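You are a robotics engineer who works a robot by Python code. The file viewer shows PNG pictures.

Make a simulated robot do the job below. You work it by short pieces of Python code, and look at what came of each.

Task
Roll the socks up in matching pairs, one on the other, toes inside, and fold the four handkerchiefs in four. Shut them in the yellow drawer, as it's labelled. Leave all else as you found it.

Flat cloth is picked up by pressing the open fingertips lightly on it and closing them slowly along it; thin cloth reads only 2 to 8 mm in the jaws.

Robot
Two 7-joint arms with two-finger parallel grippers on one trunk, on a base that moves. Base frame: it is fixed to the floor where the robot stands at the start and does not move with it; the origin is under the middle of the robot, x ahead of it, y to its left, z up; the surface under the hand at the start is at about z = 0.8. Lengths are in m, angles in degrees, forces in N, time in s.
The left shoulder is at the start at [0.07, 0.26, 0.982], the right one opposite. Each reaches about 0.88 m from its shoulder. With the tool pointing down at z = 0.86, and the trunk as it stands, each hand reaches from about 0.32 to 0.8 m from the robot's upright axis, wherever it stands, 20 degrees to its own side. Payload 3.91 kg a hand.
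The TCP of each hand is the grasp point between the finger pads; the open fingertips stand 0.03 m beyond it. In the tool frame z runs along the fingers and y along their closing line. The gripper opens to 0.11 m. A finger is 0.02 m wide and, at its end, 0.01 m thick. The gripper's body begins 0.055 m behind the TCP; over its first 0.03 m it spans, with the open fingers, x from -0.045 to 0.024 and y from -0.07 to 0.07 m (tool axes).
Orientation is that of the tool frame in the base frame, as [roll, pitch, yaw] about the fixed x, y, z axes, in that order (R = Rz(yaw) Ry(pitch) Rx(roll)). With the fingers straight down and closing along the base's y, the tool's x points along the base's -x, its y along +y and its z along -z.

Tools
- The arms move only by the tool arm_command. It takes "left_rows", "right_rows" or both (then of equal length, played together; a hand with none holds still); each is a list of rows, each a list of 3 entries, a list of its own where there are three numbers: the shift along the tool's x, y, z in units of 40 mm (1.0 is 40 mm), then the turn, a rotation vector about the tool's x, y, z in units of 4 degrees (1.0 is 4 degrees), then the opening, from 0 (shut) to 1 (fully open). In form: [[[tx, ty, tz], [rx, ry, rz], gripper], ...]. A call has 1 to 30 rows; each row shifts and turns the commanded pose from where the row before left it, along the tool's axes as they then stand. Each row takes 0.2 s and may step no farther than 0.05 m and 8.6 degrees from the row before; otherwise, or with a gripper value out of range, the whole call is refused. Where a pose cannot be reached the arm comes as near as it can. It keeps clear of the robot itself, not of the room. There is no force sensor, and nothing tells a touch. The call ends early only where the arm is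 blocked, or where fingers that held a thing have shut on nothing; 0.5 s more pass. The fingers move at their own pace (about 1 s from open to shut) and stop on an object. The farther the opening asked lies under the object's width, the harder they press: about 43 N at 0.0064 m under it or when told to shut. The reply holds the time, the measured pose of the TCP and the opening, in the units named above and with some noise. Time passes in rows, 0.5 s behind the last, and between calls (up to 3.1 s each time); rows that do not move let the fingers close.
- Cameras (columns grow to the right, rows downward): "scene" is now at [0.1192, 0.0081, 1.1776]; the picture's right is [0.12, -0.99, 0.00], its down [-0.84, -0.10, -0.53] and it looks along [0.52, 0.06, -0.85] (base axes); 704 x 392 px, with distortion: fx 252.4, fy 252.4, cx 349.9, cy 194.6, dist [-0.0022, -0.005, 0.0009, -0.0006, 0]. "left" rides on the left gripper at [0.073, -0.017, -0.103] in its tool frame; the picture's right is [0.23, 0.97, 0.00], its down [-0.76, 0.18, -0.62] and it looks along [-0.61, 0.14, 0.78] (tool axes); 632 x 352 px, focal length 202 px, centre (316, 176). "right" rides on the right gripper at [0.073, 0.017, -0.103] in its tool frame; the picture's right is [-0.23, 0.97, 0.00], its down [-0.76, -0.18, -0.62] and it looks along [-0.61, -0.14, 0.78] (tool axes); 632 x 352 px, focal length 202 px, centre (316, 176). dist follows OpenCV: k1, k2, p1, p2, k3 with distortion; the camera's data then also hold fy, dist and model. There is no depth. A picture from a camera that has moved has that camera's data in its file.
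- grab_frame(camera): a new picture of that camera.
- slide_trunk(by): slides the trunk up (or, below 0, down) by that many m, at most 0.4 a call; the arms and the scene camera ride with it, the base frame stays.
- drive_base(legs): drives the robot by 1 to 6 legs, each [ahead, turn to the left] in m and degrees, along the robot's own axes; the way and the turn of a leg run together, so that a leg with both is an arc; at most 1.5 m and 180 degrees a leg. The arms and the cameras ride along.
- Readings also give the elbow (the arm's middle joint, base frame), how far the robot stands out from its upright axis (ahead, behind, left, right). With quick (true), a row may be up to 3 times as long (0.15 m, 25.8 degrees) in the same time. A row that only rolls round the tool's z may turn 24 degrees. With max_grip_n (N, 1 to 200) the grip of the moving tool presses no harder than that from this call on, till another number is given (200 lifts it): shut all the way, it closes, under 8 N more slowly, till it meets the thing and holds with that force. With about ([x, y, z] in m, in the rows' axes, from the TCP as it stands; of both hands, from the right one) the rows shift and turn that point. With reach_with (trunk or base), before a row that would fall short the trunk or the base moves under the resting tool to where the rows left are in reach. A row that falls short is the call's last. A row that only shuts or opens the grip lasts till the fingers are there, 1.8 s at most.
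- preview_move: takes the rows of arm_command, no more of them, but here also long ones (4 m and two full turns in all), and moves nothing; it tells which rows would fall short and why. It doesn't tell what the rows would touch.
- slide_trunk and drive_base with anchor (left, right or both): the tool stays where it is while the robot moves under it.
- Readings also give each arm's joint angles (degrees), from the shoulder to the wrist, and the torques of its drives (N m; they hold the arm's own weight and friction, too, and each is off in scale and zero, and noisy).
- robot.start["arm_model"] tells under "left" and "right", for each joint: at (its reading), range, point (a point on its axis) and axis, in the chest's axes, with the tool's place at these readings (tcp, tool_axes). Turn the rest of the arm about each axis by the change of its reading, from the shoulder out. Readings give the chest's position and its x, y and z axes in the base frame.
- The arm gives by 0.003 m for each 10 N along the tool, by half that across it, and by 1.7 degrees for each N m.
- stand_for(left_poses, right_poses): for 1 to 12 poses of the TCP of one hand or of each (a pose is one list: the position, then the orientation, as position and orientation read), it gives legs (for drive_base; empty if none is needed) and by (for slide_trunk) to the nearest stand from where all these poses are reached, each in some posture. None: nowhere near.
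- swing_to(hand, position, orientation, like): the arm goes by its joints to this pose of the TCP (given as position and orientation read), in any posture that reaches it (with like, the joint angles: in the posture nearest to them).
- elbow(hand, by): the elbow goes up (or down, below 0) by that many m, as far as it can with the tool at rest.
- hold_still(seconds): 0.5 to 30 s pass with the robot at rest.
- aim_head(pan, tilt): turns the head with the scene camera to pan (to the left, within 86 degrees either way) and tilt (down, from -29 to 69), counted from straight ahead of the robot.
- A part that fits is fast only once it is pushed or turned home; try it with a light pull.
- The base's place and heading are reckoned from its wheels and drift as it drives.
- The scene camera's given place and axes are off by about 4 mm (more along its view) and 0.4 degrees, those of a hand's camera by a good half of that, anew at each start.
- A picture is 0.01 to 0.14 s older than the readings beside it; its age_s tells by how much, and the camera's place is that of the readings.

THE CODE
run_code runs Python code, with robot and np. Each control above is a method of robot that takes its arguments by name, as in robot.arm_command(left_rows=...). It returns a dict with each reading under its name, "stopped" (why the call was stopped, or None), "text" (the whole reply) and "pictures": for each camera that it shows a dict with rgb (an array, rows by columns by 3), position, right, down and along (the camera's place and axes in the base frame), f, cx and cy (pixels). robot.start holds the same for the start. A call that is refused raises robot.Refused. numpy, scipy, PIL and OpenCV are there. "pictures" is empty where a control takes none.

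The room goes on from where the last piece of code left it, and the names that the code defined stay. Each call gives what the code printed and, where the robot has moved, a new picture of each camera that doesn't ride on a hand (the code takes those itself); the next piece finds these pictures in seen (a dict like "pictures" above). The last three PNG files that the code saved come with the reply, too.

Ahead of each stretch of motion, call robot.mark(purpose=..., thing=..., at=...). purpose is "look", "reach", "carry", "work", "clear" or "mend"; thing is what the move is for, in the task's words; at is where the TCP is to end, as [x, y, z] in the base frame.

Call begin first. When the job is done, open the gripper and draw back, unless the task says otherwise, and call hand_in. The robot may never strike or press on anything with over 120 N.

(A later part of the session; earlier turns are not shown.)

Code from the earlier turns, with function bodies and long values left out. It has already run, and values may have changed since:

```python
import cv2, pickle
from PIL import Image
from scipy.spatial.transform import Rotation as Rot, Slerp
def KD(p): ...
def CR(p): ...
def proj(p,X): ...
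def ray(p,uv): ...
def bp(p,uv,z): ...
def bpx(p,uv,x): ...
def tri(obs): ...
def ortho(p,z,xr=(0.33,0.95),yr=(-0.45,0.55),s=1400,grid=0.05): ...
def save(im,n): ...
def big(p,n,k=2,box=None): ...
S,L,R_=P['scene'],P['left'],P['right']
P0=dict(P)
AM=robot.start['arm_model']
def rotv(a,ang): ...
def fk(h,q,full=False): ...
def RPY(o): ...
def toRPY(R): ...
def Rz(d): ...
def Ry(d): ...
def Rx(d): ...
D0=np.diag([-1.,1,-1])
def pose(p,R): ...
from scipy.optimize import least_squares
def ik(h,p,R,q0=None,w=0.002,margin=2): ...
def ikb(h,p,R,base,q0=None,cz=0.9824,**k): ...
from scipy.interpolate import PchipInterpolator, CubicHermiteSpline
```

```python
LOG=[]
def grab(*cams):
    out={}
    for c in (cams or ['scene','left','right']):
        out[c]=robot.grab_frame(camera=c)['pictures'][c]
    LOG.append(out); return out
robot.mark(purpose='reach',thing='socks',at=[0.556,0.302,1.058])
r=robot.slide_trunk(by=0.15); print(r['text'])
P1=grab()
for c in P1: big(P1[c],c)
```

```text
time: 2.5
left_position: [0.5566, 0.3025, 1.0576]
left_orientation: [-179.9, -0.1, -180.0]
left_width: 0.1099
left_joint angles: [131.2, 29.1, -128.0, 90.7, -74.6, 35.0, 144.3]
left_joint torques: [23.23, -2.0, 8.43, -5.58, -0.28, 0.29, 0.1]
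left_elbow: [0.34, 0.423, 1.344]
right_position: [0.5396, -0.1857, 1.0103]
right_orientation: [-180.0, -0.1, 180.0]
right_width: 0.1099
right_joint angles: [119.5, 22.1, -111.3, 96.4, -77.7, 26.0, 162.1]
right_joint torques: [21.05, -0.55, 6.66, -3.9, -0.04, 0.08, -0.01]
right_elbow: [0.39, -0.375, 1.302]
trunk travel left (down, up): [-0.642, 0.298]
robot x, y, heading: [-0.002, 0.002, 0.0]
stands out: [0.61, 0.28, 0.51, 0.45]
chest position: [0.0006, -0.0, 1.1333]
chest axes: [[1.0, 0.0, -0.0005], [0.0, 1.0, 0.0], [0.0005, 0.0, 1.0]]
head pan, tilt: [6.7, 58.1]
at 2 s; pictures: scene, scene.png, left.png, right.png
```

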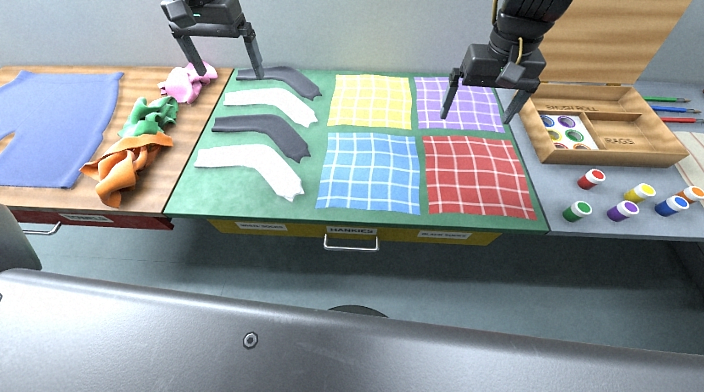

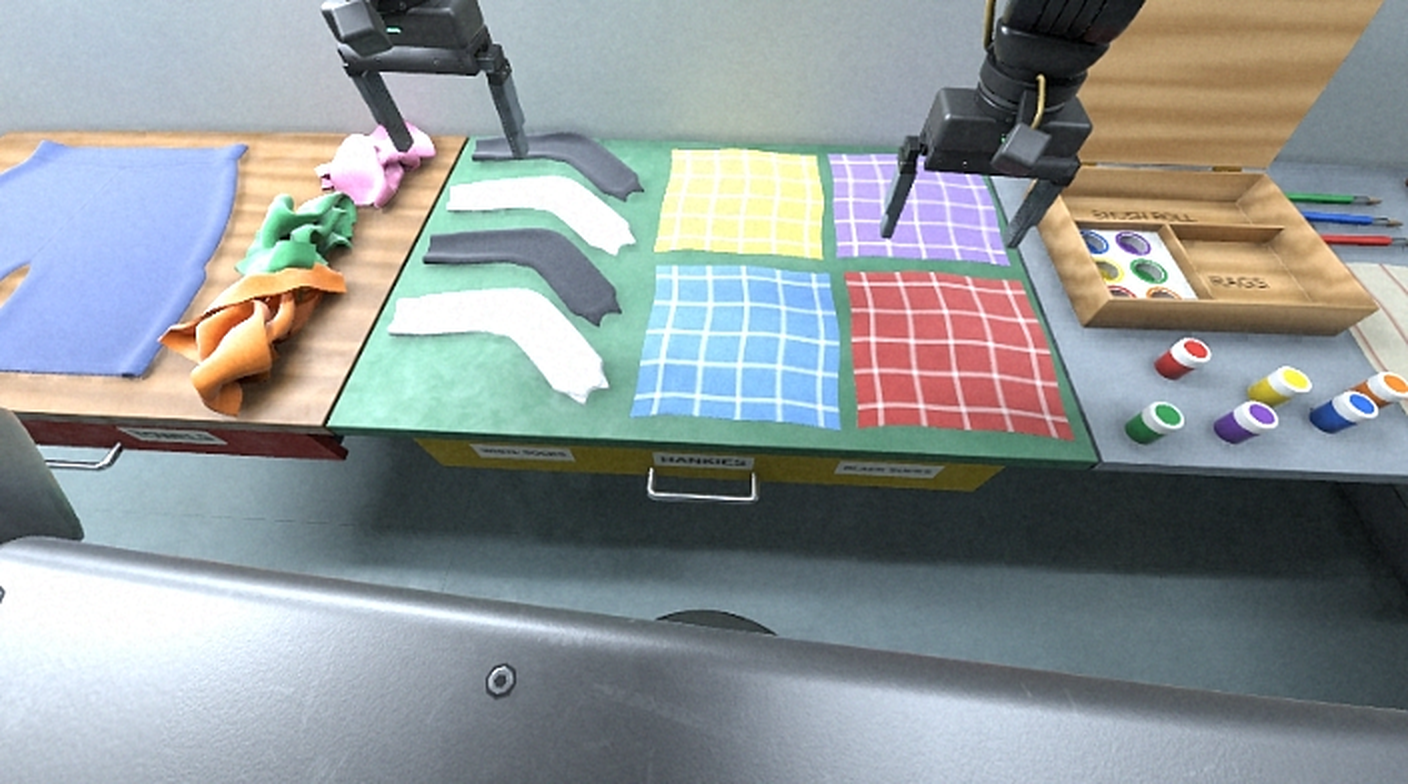

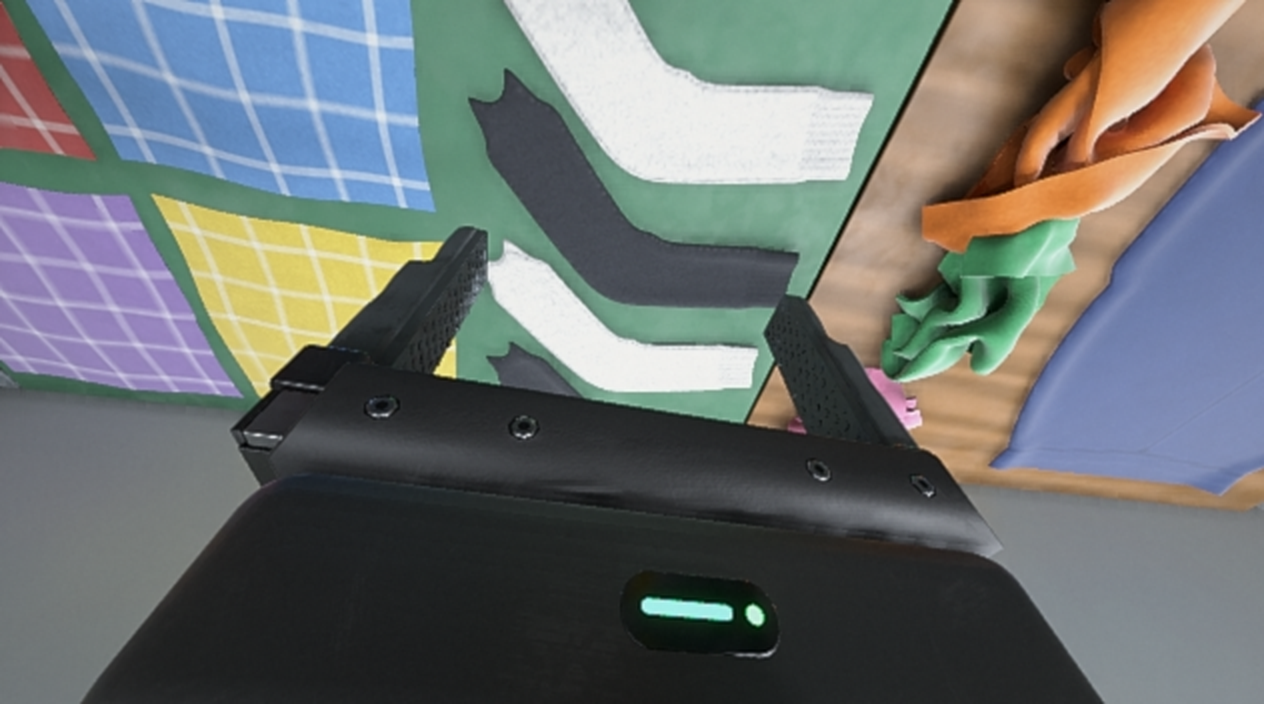

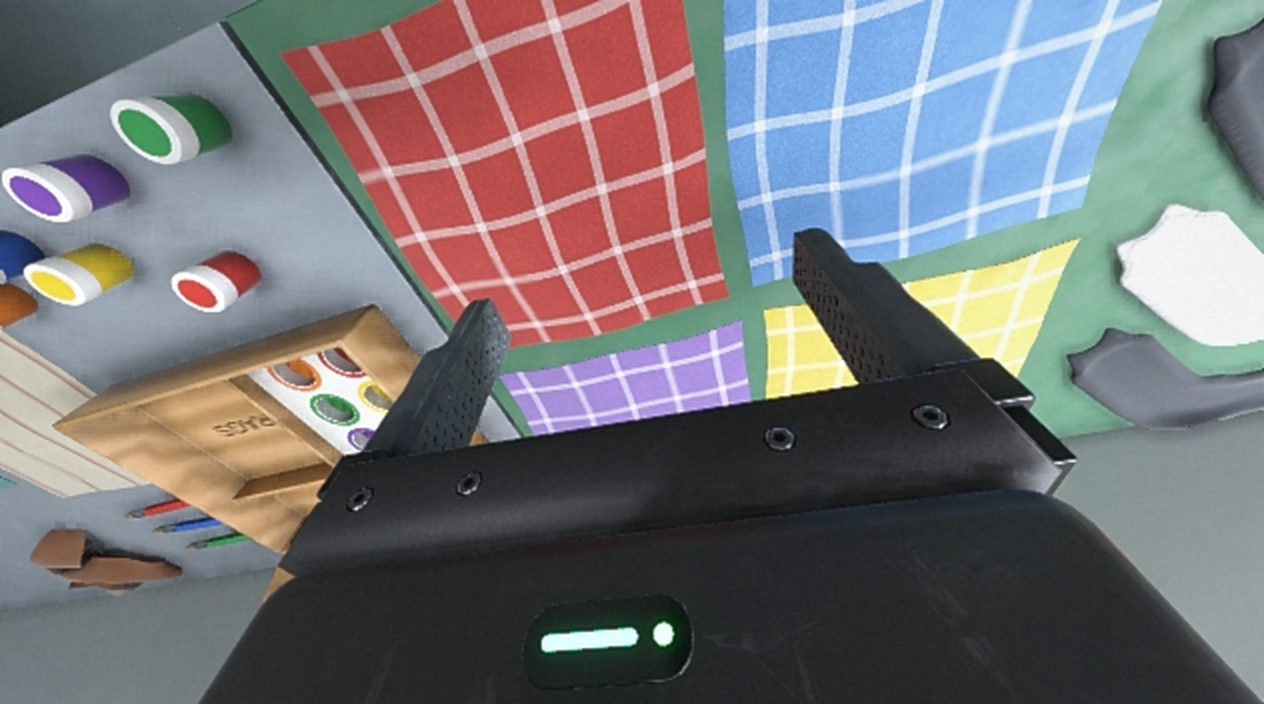

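```python
def maskhand(c):
    m=np.ones((352,632),np.uint8)
    if c=='left':
        poly=np.array([(80,704),(265,480),(228,430),(270,370),(300,340),(395,262),(465,220),(495,228),(495,290),(445,370),(790,425),(760,330),(780,290),(810,292),(860,345),(925,445),(1010,545),(1110,704)])/2
    else:
        poly=np.array([(195,704),(275,570),(315,485),(420,350),(470,293),(500,295),(518,340),(480,435),(850,380),(788,280),(788,228),(825,222),(885,260),(1000,355),(1040,400),(1080,465),(1060,495),(1264,680),(1264,704)])/2
    cv2.fillPoly(m,[poly.astype(np.int32)],0); return cv2.erode(m,np.ones((7,7),np.uint8))
def masks(c):
    if c!='scene': return maskhand(c)
    m=np.ones((392,704),np.uint8); m[:82,155:270]=0; m[:130,435:580]=0; return m
views=[(c,Pk[c]) for Pk in (P0,P1) for c in ('scene','left','right')]
xr=(0.38,0.96);yr=(-0.42,0.18);s=1000
O=[];M=[]
for c,p in views:
    im=ortho(p,0.798,xr,yr,s,0); O.append(cv2.GaussianBlur(im.min(2).astype(np.float32),(0,0),1.5)-cv2.GaussianBlur(im.min(2).astype(np.float32),(0,0),8))
    q=dict(p); q['rgb']=np.repeat(masks(c)[...,None]*255,3,2); M.append(ortho(q,0.798,xr,yr,s,0)[...,0]>250)
ref=3
def o2w(u,v): return np.array([xr[1]-(v+.5)/s,yr[1]-(u+.5)/s,0.798])
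tracks=[]
for v in range(40,540,25):
  for u in range(60,560,25):
    h=22;d=12
    if not M[ref][v-h:v+h+1,u-h:u+h+1].all(): continue
    T=O[ref][v-h:v+h+1,u-h:u+h+1]; tr={ref:proj(views[ref][1],o2w(u,v))[0]}
    for k in range(6):
        if k==ref or not M[k][v-h-d:v+h+d+1,u-h-d:u+h+d+1].all(): continue
        cc=cv2.matchTemplate(O[k][v-h-d:v+h+d+1,u-h-d:u+h+d+1],T,cv2.TM_CCOEFF_NORMED)
        j,i=np.unravel_index(cc.argmax(),cc.shape)
        if cc.max()<0.85 or min(i,j)<1 or max(i,j)>2*d-1: continue
        ax=cc[j,i-1]-2*cc[j,i]+cc[j,i+1]; ay=cc[j-1,i]-2*cc[j,i]+cc[j+1,i]
        if max(ax,ay)>-0.01: continue
        tr[k]=proj(views[k][1],o2w(u+i-d+.5*(cc[j,i-1]-cc[j,i+1])/ax,v+j-d+.5*(cc[j-1,i]-cc[j+1,i])/ay))[0]
    if len(tr)>1: tracks.append(tr)
print(len(tracks),[sum(k in t for t in tracks) for k in range(6)])
def corr(p,d):
    q=dict(p); C=CR(p); q['position']=p['position']+C.T@d[:3]; C2=(C.T@Rot.from_rotvec(d[3:6]).as_matrix()).T
    q['right'],q['down'],q['along']=C2; return q
def nrm(p,uv):
    K,d=KD(p); n=cv2.undistortPoints(np.array([[uv]],float),K,d)[0,0]; return np.r_[n,1]
TN=[{k:nrm(views[k][1],uv) for k,uv in t.items()} for t in tracks]
ci={'scene':0,'left':1,'right':2}
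def res(x):
    V=[corr(p,x[1+6*ci[c]:7+6*ci[c]]) for c,p in views]; Cs=[CR(v) for v in V]; out=[]
    for k in range(6): V[k]['position']=V[k]['position']+x[19+3*k:22+3*k]
    for t in TN:
        W=[]
        for k,n in t.items():
            v=Cs[k].T@n; W.append((V[k]['position']+v*(x[0]-V[k]['position'][2])/v[2])[:2])
        W=np.array(W); out+=list(((W-W.mean(0))/0.0015).ravel())
    sg=np.r_[[.003,.003,.005],[np.radians(.3)]*3,([.002]*3+[np.radians(.2)]*3)*2,[.0005]*18]
    return np.r_[out,x[1:]/sg]
sol=least_squares(res,np.r_[0.8,np.zeros(36)],loss='soft_l1',x_scale=0.001)
print(sol.x[0],sol.x[1:19].reshape(3,6)*[1e3,1e3,1e3,57.3,57.3,57.3],np.std(sol.fun)); print(np.sqrt(np.linalg.inv(sol.jac.T@sol.jac)[0,0]))
```

```text
284 [204, 33, 22, 284, 69, 103]
0.7980422059241782 [[-1.8543 -0.8196  1.0693 -0.2461 -0.3508 -0.0092]
 [ 0.1613 -0.0233 -0.1534 -0.1475  0.2332  0.0872]
 [-0.9849 -0.0524  0.1444 -0.0143 -0.048   0.023 ]] 0.13881313354260483
0.0016527888011065356
at 2 s; pictures: none, as the robot has not moved
```

```python
CAL={c:sol.x[1+6*i:7+6*i].copy() for c,i in ci.items()}
def grab(*cams):
    out={}
    for c in (cams or ['scene','left','right']):
        raw=robot.grab_frame(camera=c)['pictures'][c]; out[c]=corr(raw,CAL[c]); out[c]['raw']=raw
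    LOG.append(out); return out
C0={c:corr(P0[c],CAL[c]) for c in P0}; C1={c:corr(P1[c],CAL[c]) for c in P1}
a=Image.fromarray(C0['scene']['rgb']).crop((160,170,560,240)).resize((1600,280),Image.LANCZOS)
b=Image.fromarray(C1['scene']['rgb']).crop((160,200,560,270)).resize((1600,280),Image.LANCZOS)
save(np.vstack([a,b]),'dr')
save(ortho(C1['scene'],0.798,xr=(0.33,1.0),yr=(-0.45,0.55)),'o_s')
```

```text
at 2 s; pictures: dr.png, o_s.png
```

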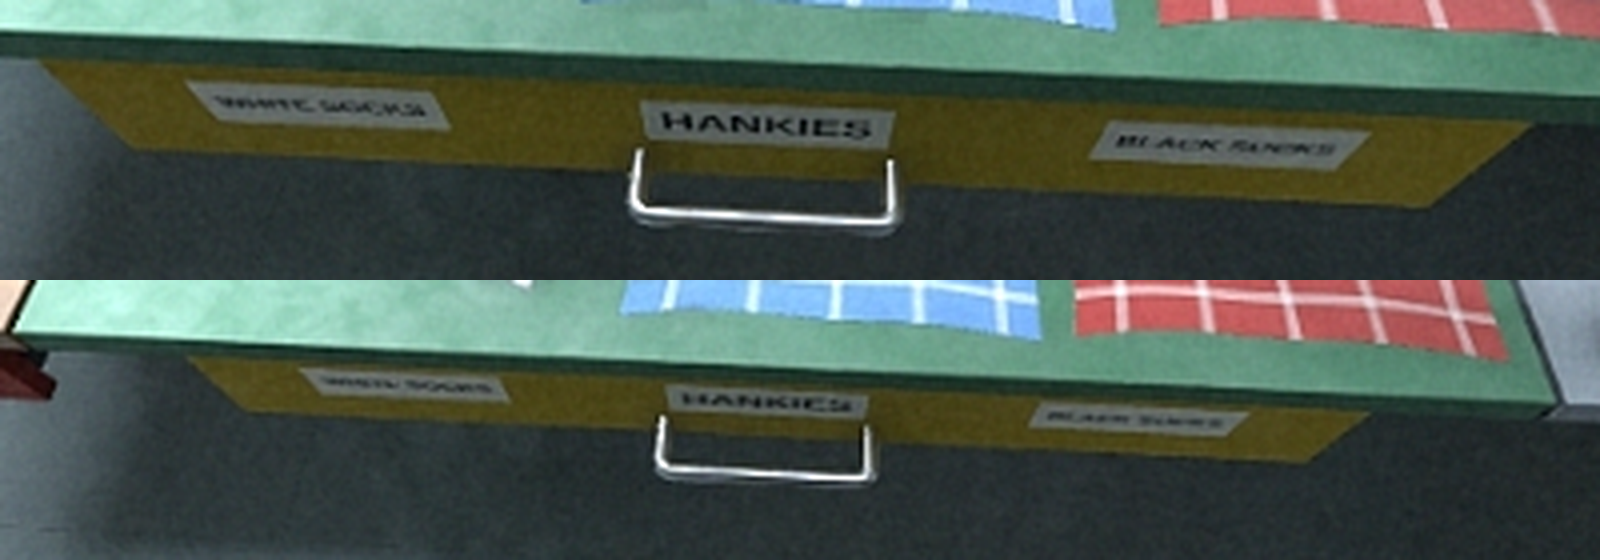

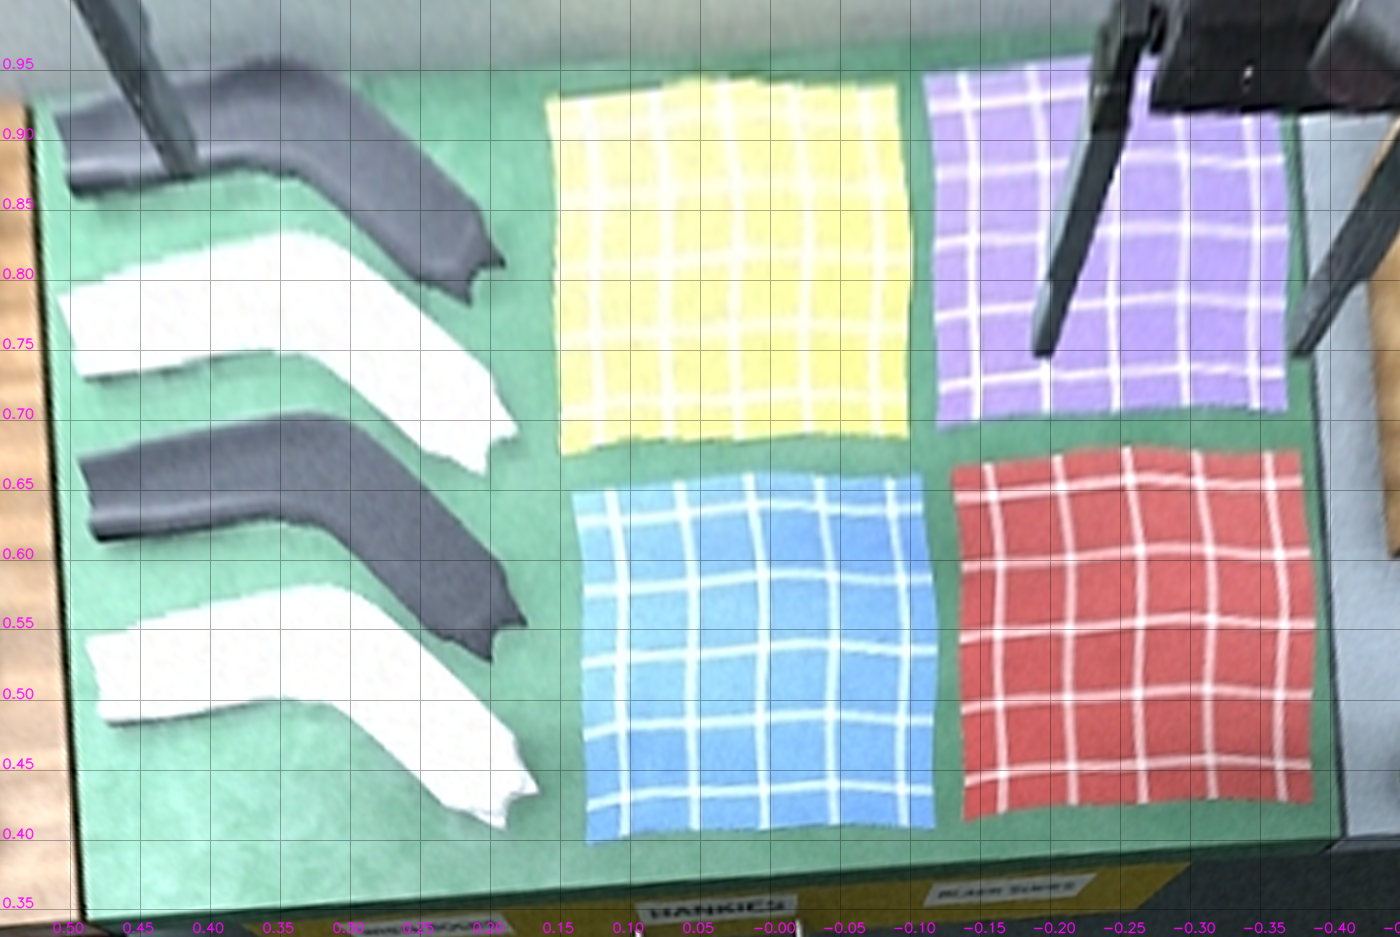

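```python
def t2(a,b): return tri([(C0['scene'],(160+(a[0]+.5)/4-.5,170+(a[1]+.5)/4-.5)),(C1['scene'],(160+(b[0]+.5)/4-.5,200+(b[1]-280+.5)/4-.5))])
for n,a,b in [('hl',(637,212),(663,468)),('hr',(893,221),(870,478)),('hlb',(639,151),(662,420)),('hrb',(890,161),(868,429)),('bl',(135,148),(248,408)),('br',(1429,207),(1308,462)),('lab',(451,130),(511,402)),('lab',(1089,160),(1028,427))]:
    print(n,t2(a,b))
def rows_from(p,R,seq):
    rows=[]
    for (p2,R2,g) in seq:
        rows.append([[float(v) for v in R.T@(np.array(p2)-p)/0.04],[float(v) for v in np.degrees(Rot.from_matrix(R.T@R2).as_rotvec())/4],float(np.clip(g,0,1))]); p=np.array(p2);R=R2
    return rows
cur={h:(np.array(r[h+'_position']),RPY(r[h+'_orientation'])) for h in('left','right')}
def tool(zd,yd):
    z=np.array(zd,float);z/=np.linalg.norm(z);y=np.array(yd,float);y-=z*(y@z);y/=np.linalg.norm(y);return np.c_[np.cross(y,z),y,z]
pw=np.array([0.55,0.15,1.0])
Rw=tool([np.cos(np.radians(-30)),np.sin(np.radians(-30)),0],[0.5,0.87,0])
for sgn in (1,-1):
    seq=[(pw,Rw,1)]+[(pw,Rw@Rz(sgn*20*k),1) for k in range(1,26)]
    print(robot.preview_move(left_rows=rows_from(*cur['left'],seq))['text'])
print(ikb('left',pw,Rw,(0,0,0),cz=1.133))
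```

```text
hl (array([0.3476, 0.1079, 0.6747]), [0.2541119966678691, 0.20631885582282272])
hr (array([ 0.354 , -0.0306,  0.6837]), [0.20187815725083447, 0.16315102597195])
hlb (array([0.3734, 0.1101, 0.6965]), [0.19193585066930074, 0.15556284263060974])
hrb (array([ 0.3825, -0.0262,  0.6976]), [0.24677401161615725, 0.19965152364996694])
bl (array([0.3635, 0.4152, 0.6548]), [0.3650086735174505, 0.29879753600876474])
br (array([ 0.4101, -0.3329,  0.6587]), [0.031401379057410736, 0.02545894926623418])
lab (array([0.3724, 0.213 , 0.7005]), [0.06994166145084671, 0.056713245829306286])
lab (array([ 0.3985, -0.1332,  0.6928]), [0.01153263725263739, 0.009343244853906913])
left hand would fall short: row 13, 14, 15, 16, 17, 18, 19, 20, 21, 22, 23 (row 13: joint 7 at its end (1 is at the shoulder); short by 0.0 m and 19.0 degrees; another posture of the arm reaches the last pose; with reach_with the robot looks for a place from which the rows are in reach)
left hand would fall short: row 8, 9, 10, 11, 12, 13, 14, 15, 16, 17, 26 (row 8: joint 7 at its end (1 is at the shoulder); short by 0.002 m and 14.0 degrees; another posture of the arm reaches the last pose; with reach_with the robot looks for a place from which the rows are in reach)
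(array([ 64.4787,  50.2199, -97.374 , 131.866 ,  40.7342, -41.576 ,  47.8893]), np.float64(2.7898001500432824e-06), np.float64(0.0004735914401578275))
at 2 s; pictures: scene
```

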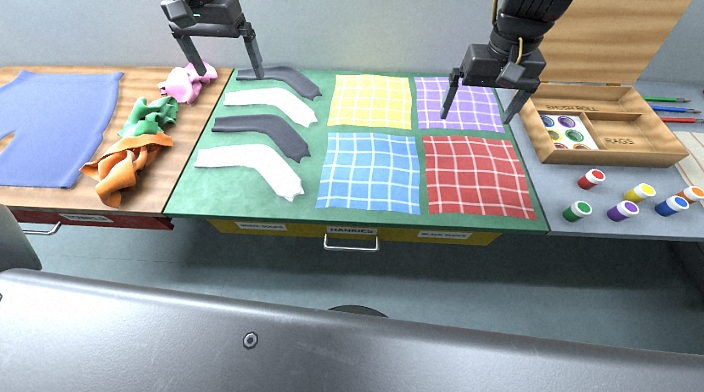

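```python
robot.mark(purpose='reach',thing='socks',at=[0.675,0.49,1.058])
r=robot.drive_base(legs=[[0,46.5],[0.205,0],[0,-42.5]]); print(r['text'])
G=grab()
save(ortho(G['scene'],0.80,xr=(0.33,1.0),yr=(-0.45,0.55)),'o_s'); save(ortho(G['left'],0.803,xr=(0.33,1.0),yr=(-0.05,0.65)),'o_l'); big(G['right'],'right')
```

```text
time: 8.3
left_position: [0.6822, 0.4728, 1.0578]
left_orientation: [-179.9, -0.1, -177.2]
left_width: 0.1099
left_joint angles: [131.1, 29.1, -127.8, 90.6, -74.8, 35.0, 144.2]
left_joint torques: [23.31, -1.28, 8.59, -5.5, -0.13, 0.11, 0.13]
left_elbow: [0.461, 0.582, 1.344]
right_position: [0.6896, -0.0158, 1.0109]
right_orientation: [180.0, -0.1, -177.2]
right_width: 0.1099
right_joint angles: [119.5, 22.1, -111.2, 96.3, -77.8, 26.0, 161.9]
right_joint torques: [20.25, -0.85, 6.4, -3.3, -0.05, 0.0, 0.01]
right_elbow: [0.55, -0.213, 1.301]
trunk travel left (down, up): [-0.643, 0.297]
robot x, y, heading: [0.1412, 0.1409, 3.1]
stands out: [0.61, 0.28, 0.51, 0.45]
chest position: [0.1415, 0.1435, 1.1333]
chest axes: [[0.9988, 0.0491, -0.0002], [-0.0491, 0.9988, -0.0007], [0.0002, 0.0007, 1.0]]
head pan, tilt: [6.7, 58.1]
at 8 s; pictures: scene, o_s.png, o_l.png, right.png
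```

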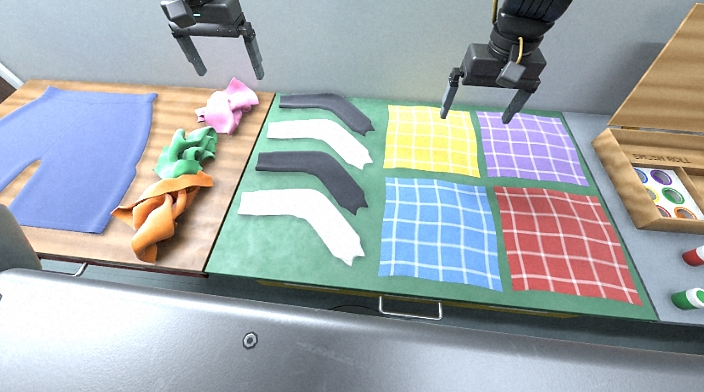

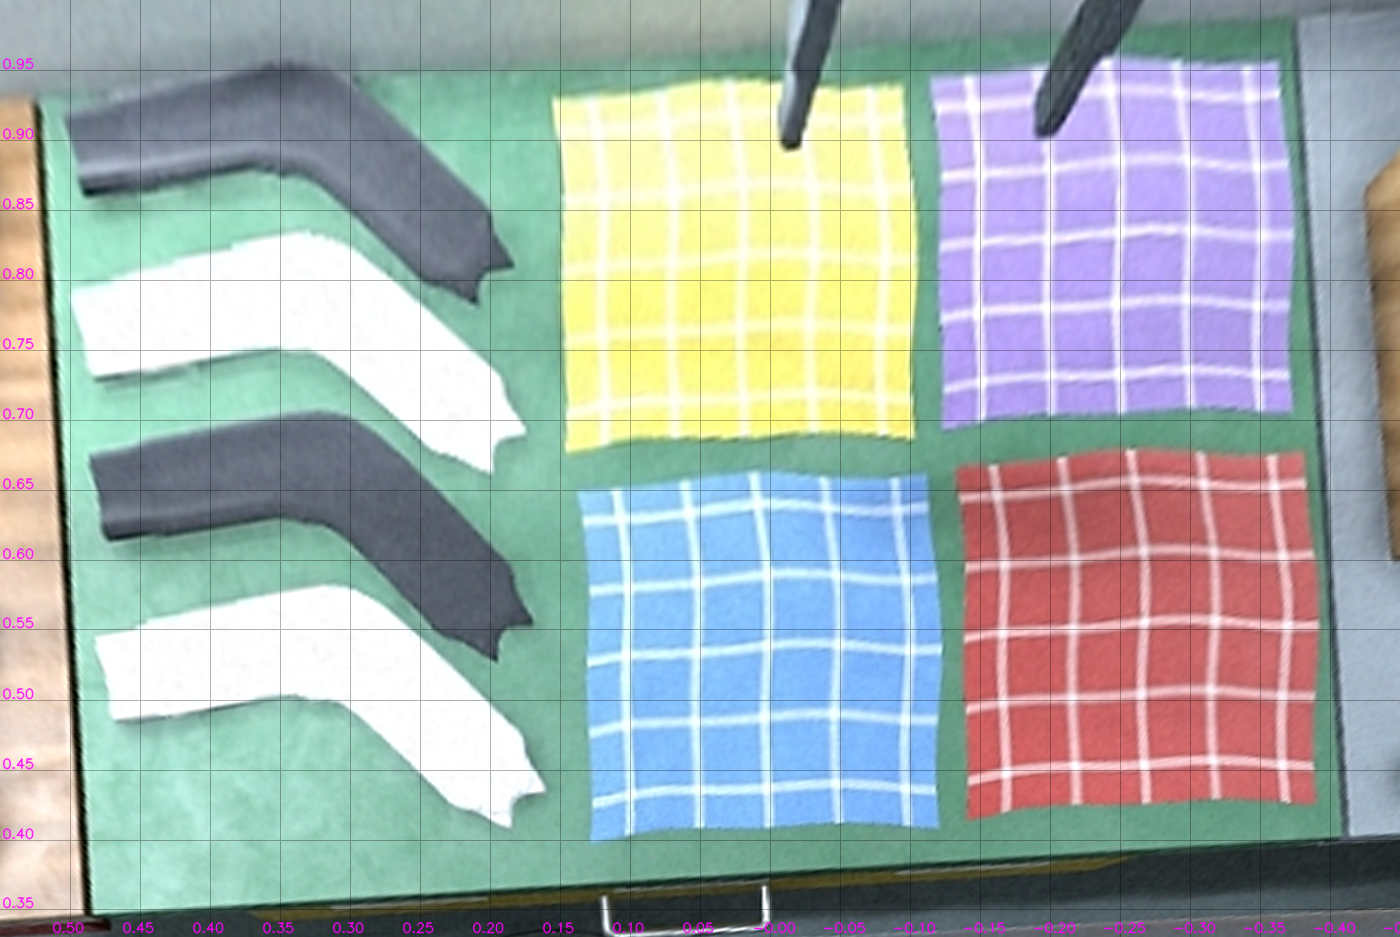

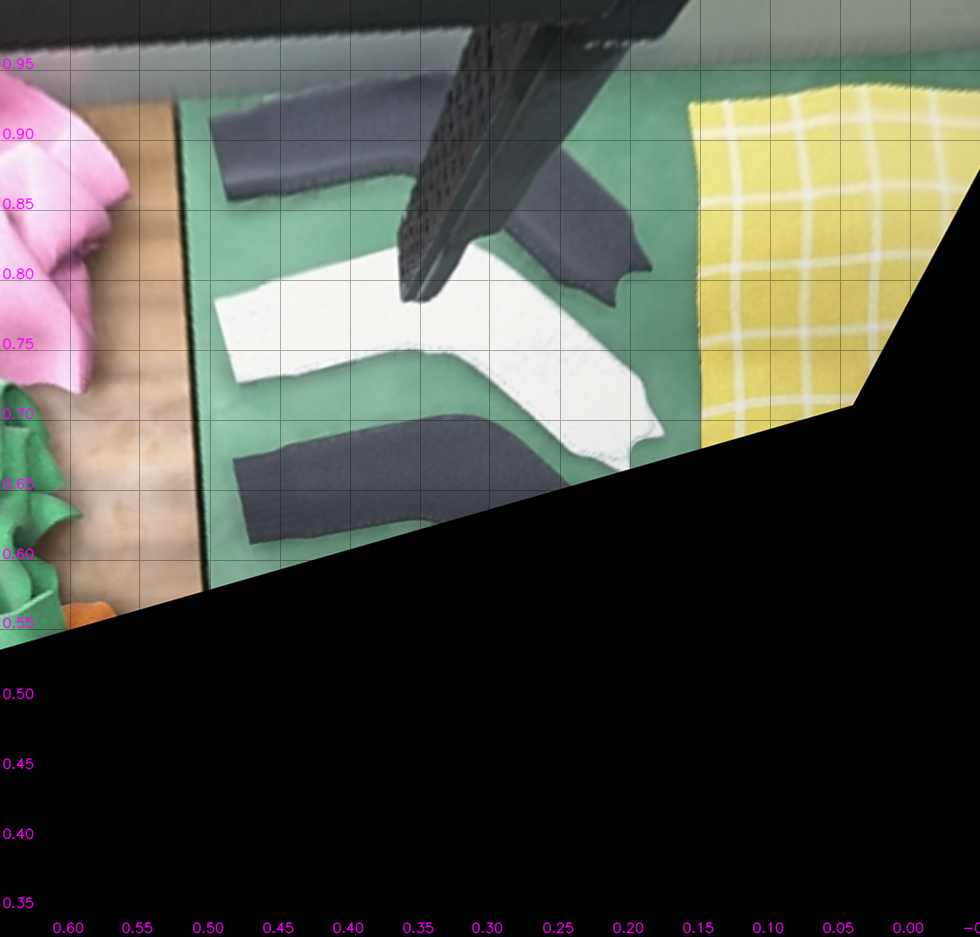

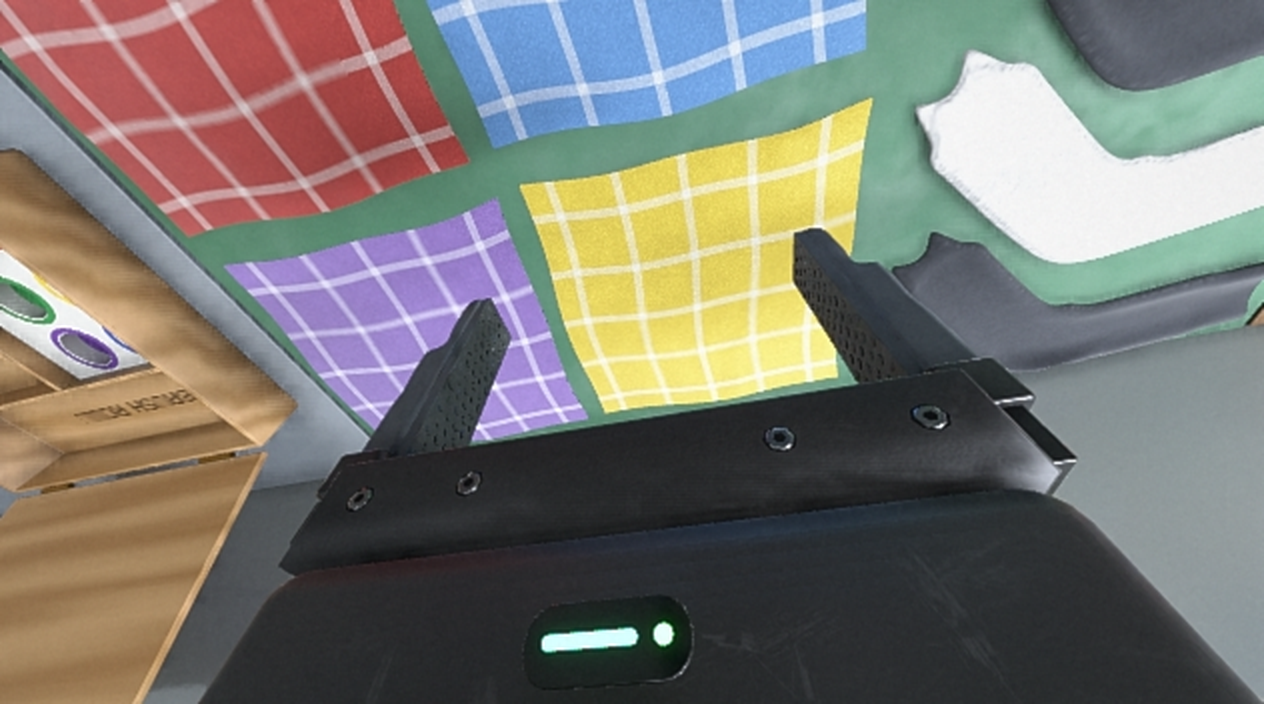

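```python
H=('left','right')
CMD={}; LAST=r
def sync(r,hs=H,g=None):
    for h in hs: CMD[h]=(np.array(r[h+'_position']),RPY(r[h+'_orientation']),CMD[h][2] if h in CMD else 1.0)
sync(r)
def ang(A,B): return np.degrees(np.linalg.norm(Rot.from_matrix(A.T@B).as_rotvec()))
def plan(left=None,right=None,v=0.036,w=6.5,start=None,nmin=None):
    st=start or CMD; K={h:[st[h]]+[(np.array(k[0],float),k[1],k[2]) for k in ks] for h,ks in(('left',left),('right',right)) if ks}
    n=len(next(iter(K.values())))-1
    dur=np.array([max(max(np.linalg.norm(k[i+1][0]-k[i][0])/v,ang(k[i][1],k[i+1][1])/w,abs(k[i+1][2]-k[i][2])/0.2,0.6) for k in K.values()) for i in range(n)])
    dur[0]+=0.7;dur[-1]+=0.7
    if nmin is not None: dur=np.maximum(dur,nmin)
    T=np.r_[0,np.cumsum(dur)]; N=int(np.ceil(T[-1]))
    def spl(Y):
        d=PchipInterpolator(T,Y).derivative()(T); d[0]*=0.3; d[-1]=0; return CubicHermiteSpline(T,Y,d)
    while True:
        out={};ok=True; ts=np.linspace(0,T[-1],N+1)[1:]
        for h,k in K.items():
            Q=np.array([Rot.from_matrix(a[1]).as_quat() for a in k])
            for i in range(1,len(Q)):
                if Q[i]@Q[i-1]<0: Q[i]*=-1
            ps=spl(np.array([a[0] for a in k]))(ts); Rs=Rot.from_quat(spl(Q)(ts)).as_matrix(); gs=np.interp(ts,T,[a[2] for a in k])
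            out[h]=list(zip(ps,Rs,gs)); pr=k[0]
            for s_ in out[h]:
                if np.linalg.norm(s_[0]-pr[0])>0.048 or ang(pr[1],s_[1])>8.4: ok=False
                pr=s_
        if ok: return out
        N+=1
def ends(pl,st=None):
    e=dict(st or CMD); e.update({h:s[-1] for h,s in pl.items()}); return e
def prev(*pls,step=1):
    seq={h:[] for h in H}; e=dict(CMD)
    for pl in pls:
        n=len(next(iter(pl.values())))
        for h in H: seq[h]+=pl.get(h,[e[h]]*n)
        e=ends(pl,e)
    n=len(seq['left']); idx=np.unique(np.round(np.linspace(0,n-1,min(n,30))).astype(int))
    used=[h for h in H if any(h in pl for pl in pls)]
    t=robot.preview_move(**{h+'_rows':rows_from(CMD[h][0],CMD[h][1],[seq[h][i] for i in idx]) for h in used})['text']
    print(n,'rows:',t); return t
def status(r,hs=H):
    for h in hs:
        p=np.array(r[h+'_position']);R=RPY(r[h+'_orientation'])
        print(h,p,'err mm',np.round((p-CMD[h][0])*1e3,1),'deg',round(ang(R,CMD[h][1]),1),'w',r[h+'_width'],'q',np.round(r[h+'_joint angles']),'tq',r[h+'_joint torques'],'el',r[h+'_elbow'])
def go(pl,quiet=False,**kw):
    global LAST
    n=len(next(iter(pl.values()))); nc=int(np.ceil(n/30)); 
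    for c in np.array_split(np.arange(n),nc):
        a={h+'_rows':rows_from(CMD[h][0],CMD[h][1],[s[i] for i in c]) for h,s in pl.items()}
        r=robot.arm_command(**a,**kw); LAST=r
        for h,s in pl.items(): CMD[h]=s[c[-1]]
        if r['stopped'] or 'short' in r['text']:
            print('STOPPED',r['stopped'],r['text']); status(r); sync(r,list(pl)); raise RuntimeError('stopped')
    if not quiet: print('t',r['time'],n,'rows'); status(r,list(pl))
    return r
def grip(n,hold=2,**g):
    return {h:[(CMD[h][0],CMD[h][1],CMD[h][2]+(gv-CMD[h][2])*min(1,(i+1)/n)) for i in range(n+hold)] for h,gv in g.items()}
def W(w): return w/0.11
def up(p,dz): return np.array(p,float)+[0,0,dz]
def mark(purpose,thing,at): robot.mark(purpose=purpose,thing=thing,at=[round(float(v),3) for v in at])
RL=Rz(11)@D0; RR=Rz(-30)@D0
gl=np.array([0.768,0.44,0.83]); gr=np.array([0.716,0.236,0.83])
a=plan(left=[(up(gl,0.07)+[-0.01,0,0],RL,W(.04)),(up(gl,0.02),RL,W(.04))],right=[(up(gr,0.07)+[0,-0.03,0],RR,W(.04)),(up(gr,0.02),RR,W(.04))])
pl_=gl+[-0.243,-0.014,0.008]; pr_=gr+[-0.253,-0.015,0.008]
b=plan(left=[(gl,RL,0),(up(gl,.09),RL,0),(up(pl_,.08),RL,0),(pl_,RL,0)],right=[(gr,RR,0),(up(gr,.09),RR,0),(up(pr_,.08),RR,0),(pr_,RR,0)],start=ends(a))
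prev(a,b)
```

```text
27 rows: left hand would fall short: row 21, 22, 23 (row 21: joint 5, 7 at its end (1 is at the shoulder); short by 0.021 m and 0.0 degrees; another posture of the arm reaches the last pose; with reach_with the robot looks for a place from which the rows are in reach)
right hand would fall short: row 3, 4, 5, 6, 7, 8, 9, 10, 18, 19, 20, 21, 22, 23, 24, 25, 26 (row 3: joint 5, 7 at its end (1 is at the shoulder); short by 0.021 m and 3.0 degrees; another posture of the arm reaches the last pose; with reach_with the robot looks for a place from which the rows are in reach)
at 8 s; pictures: scene
```

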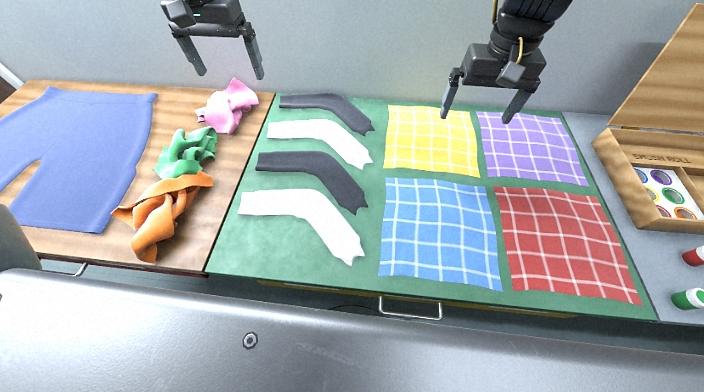

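```python
RL=Rz(0)@D0; RR=Rz(148)@D0
gl=np.array([0.527,0.426,0.83]); gr=np.array([0.463,0.221,0.83])
a=plan(left=[(up(gl,0.08)+[0.02,0,0],RL,W(.06)),(up(gl,0.022),RL,W(.04))],right=[(up(gr,0.08)+[0.03,-0.035,0],Rz(125)@D0,W(.06)),(up(gr,0.022),RR,W(.04))],w=7.5)
pl_=gl+[0.243,0.014,0.008]; pr_=gr+[0.253,0.015,0.008]
b=plan(left=[(gl,RL,0),(up(gl,.07)+[.03,0,0],RL,0),(up(pl_,.06)+[.04,0,0],RL,0),(pl_,RL,0)],right=[(gr,RR,0),(up(gr,.07)+[.03,0,0],RR,0),(up(pr_,.06)+[.04,0,0],RR,0),(pr_,RR,0)],start=ends(a))
prev(a,b)
```

```text
38 rows: left hand would fall short: row 14, 15, 16, 17, 18, 19, 20, 21 (row 14: joint 5, 7 at its end (1 is at the shoulder); short by 0.011 m and 0.0 degrees; another posture of the arm reaches the last pose; with reach_with the robot looks for a place from which the rows are in reach)
right hand would fall short: row 28 (row 28: joint 2 at its end (1 is at the shoulder); short by 0.006 m and 0.0 degrees; another posture of the arm reaches the last pose; with reach_with the robot looks for a place from which the rows are in reach)
at 8 s; pictures: scene
```

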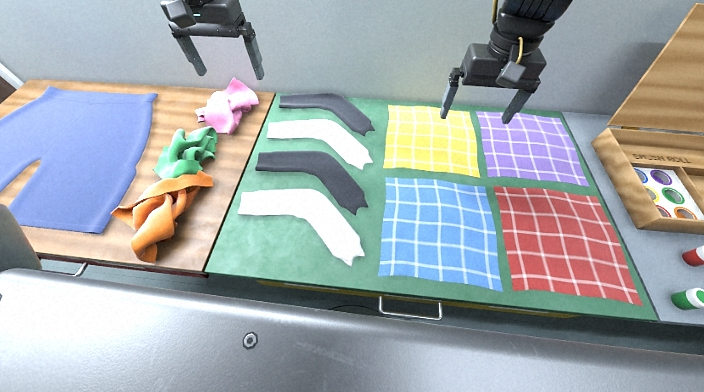

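```python
def chest(r=None):
    r=r or LAST; return np.array(r['chest position']),np.array(r['chest axes']).T
def ikw(h,p,R,q0=None,**k):
    c,B=chest(); return ik(h,B.T@(np.array(p)-c),B.T@R,LAST[h+'_joint angles'] if q0 is None else q0,**k)
def elb(h,q):
    c,B=chest(); return c+B@fk(h,q,True)[2][3]
def sweep(h,p,R,q0=None,q3s=range(-140,41,20)):
    c,B=chest(); pp=B.T@(np.array(p)-c); RR_=B.T@R
    q=np.array(LAST[h+'_joint angles'] if q0 is None else q0,float)
    for q3 in q3s:
        def f(x):
            t,T=fk(h,x); return np.r_[(t-pp)*10,Rot.from_matrix(T@RR_.T).as_rotvec()*2,(x[2]-q3)*0.05]
        s=least_squares(f,q); q=s.x
        rg=np.array(AM[h]['range']); qq=q.copy(); qq[6]=(qq[6]+180)%360-180
        bad=[i+1 for i in range(7) if not rg[i,0]<=qq[i]<=rg[i,1]]
        print(np.round(qq),'el',np.round(elb(h,q),2),'res',round(s.cost,4),'bad',bad)
sweep('left',gl,RL,q3s=range(-140,-60,15))
sweep('right',up(pr_,.06)+[.04,0,0],RR,q3s=range(-140,-60,15))
for yl,tl,tr_ in [(-15,0,10),(-10,10,10),(0,15,15),(-25,0,15)]:
    RL=Ry(-tl)@Rz(yl)@D0; RR=Rz(-32)@Rz(180)@D0; RR2=Ry(-tr_)@RR
    a=plan(left=[(up(gl,0.08)+[0.02,0,0],RL,W(.06)),(up(gl,0.022),RL,W(.04))],right=[(up(gr,0.08)+[0.03,-0.035,0],Rz(125)@D0,W(.06)),(up(gr,0.022),RR,W(.04))],w=7.5)
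    b=plan(left=[(gl,RL,0),(up(gl,.07)+[.03,0,0],RL,0),(up(pl_,.06)+[.04,0,0],RL,0),(pl_,RL,0)],right=[(gr,RR,0),(up(gr,.07)+[.03,0,0],RR,0),(up(pr_,.06)+[.04,0,0],RR2,0),(pr_,RR2,0)],start=ends(a))
    print(yl,tl,tr_);prev(a,b)
```

```text
[ 115.   31. -140.  131.  -49.   -5.  176.] el [0.5  0.6  1.25] res 0.0 bad [7]
[ 107.   37. -125.  131.  -63.   -5.  175.] el [0.5  0.63 1.21] res 0.0 bad [7]
[  97.   41. -110.  131.  -75.   -6.  175.] el [0.49 0.65 1.16] res 0.0 bad [7]
[ 87.  43. -95. 130. -86.  -6. 175.] el [0.49 0.65 1.12] res 0.0 bad [5, 7]
[ 77.  42. -80. 130. -97.  -6. 175.] el [0.48 0.65 1.07] res 0.0 bad [5, 7]
[  67.   40.  -65.  130. -109.   -7.  175.] el [0.48 0.64 1.03] res 0.0 bad [5, 7]
[ 105.  -25. -140.   41.  -56.   50.   21.] el [0.54 0.08 1.2 ] res 0.0 bad [2]
[  99.  -27. -125.   26.  -77.   38.   -0.] el [0.54 0.09 1.16] res 0.0015 bad [2]
[  96.  -26. -110.   20.  -85.   23.   -9.] el [0.54 0.09 1.16] res 0.0052 bad [2, 5]
[ 94. -26. -95.  15. -89.   7. -15.] el [0.54 0.09 1.15] res 0.0086 bad [2, 5]
[ 93. -26. -80.   9. -90.  -9. -20.] el [0.54 0.09 1.15] res 0.0108 bad [2, 5]
[ 92. -26. -65.   4. -90. -24. -26.] el [0.54 0.09 1.16] res 0.0115 bad [2, 5]
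-15 0 10
38 rows: every row is in reach
-10 10 10
38 rows: every row is in reach
0 15 15
38 rows: left hand would fall short: row 11, 12, 13, 14, 15, 16, 17, 18, 19, 20, 21, 22, 23 (row 11: joint 5, 7 at its end (1 is at the shoulder); short by 0.014 m and 1.0 degrees; another posture of the arm reaches the last pose; with reach_with the robot looks for a place from which the rows are in reach)
-25 0 15
38 rows: every row is in reach
at 8 s; pictures: scene
```

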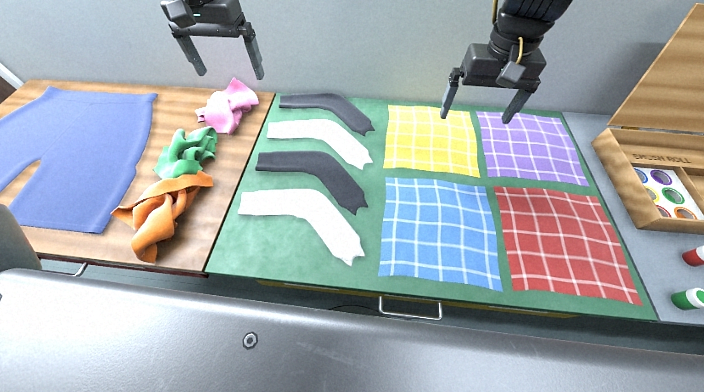

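```python
RL=Rz(-14)@D0; RR=Rz(148)@D0
a=plan(left=[(up(gl,0.08)+[0.02,0,0],RL,W(.06)),(up(gl,0.022),RL,W(.04))],right=[(up(gr,0.08)+[0.03,-0.035,0],Rz(125)@D0,W(.06)),(up(gr,0.022),RR,W(.04))],w=7.5)
mark('reach','white sock',gl)
r=go(a)
G=grab()
for c in G: big(G[c],c)
```

```text
t 13.4 23 rows
left [0.5266 0.4259 0.8523] err mm [-0.4 -0.1  0.3] deg 0.2 w 0.0399 q [ 110.   37. -126.  132.  -63.   -2.  162.] tq [19.94, 0.31, 8.06, -2.55, -0.16, 0.23, 0.14] el [0.491, 0.628, 1.229]
right [0.4625 0.221  0.8514] err mm [-0.5 -0.  -0.6] deg 0.2 w 0.0399 q [ 110.  -18. -113.  114.  -56.    6.   74.] tq [15.63, 5.18, 6.44, -1.15, 0.08, -0.08, 0.08] el [0.551, 0.0439, 1.245]
at 13 s; pictures: scene, scene.png, left.png, right.png
```

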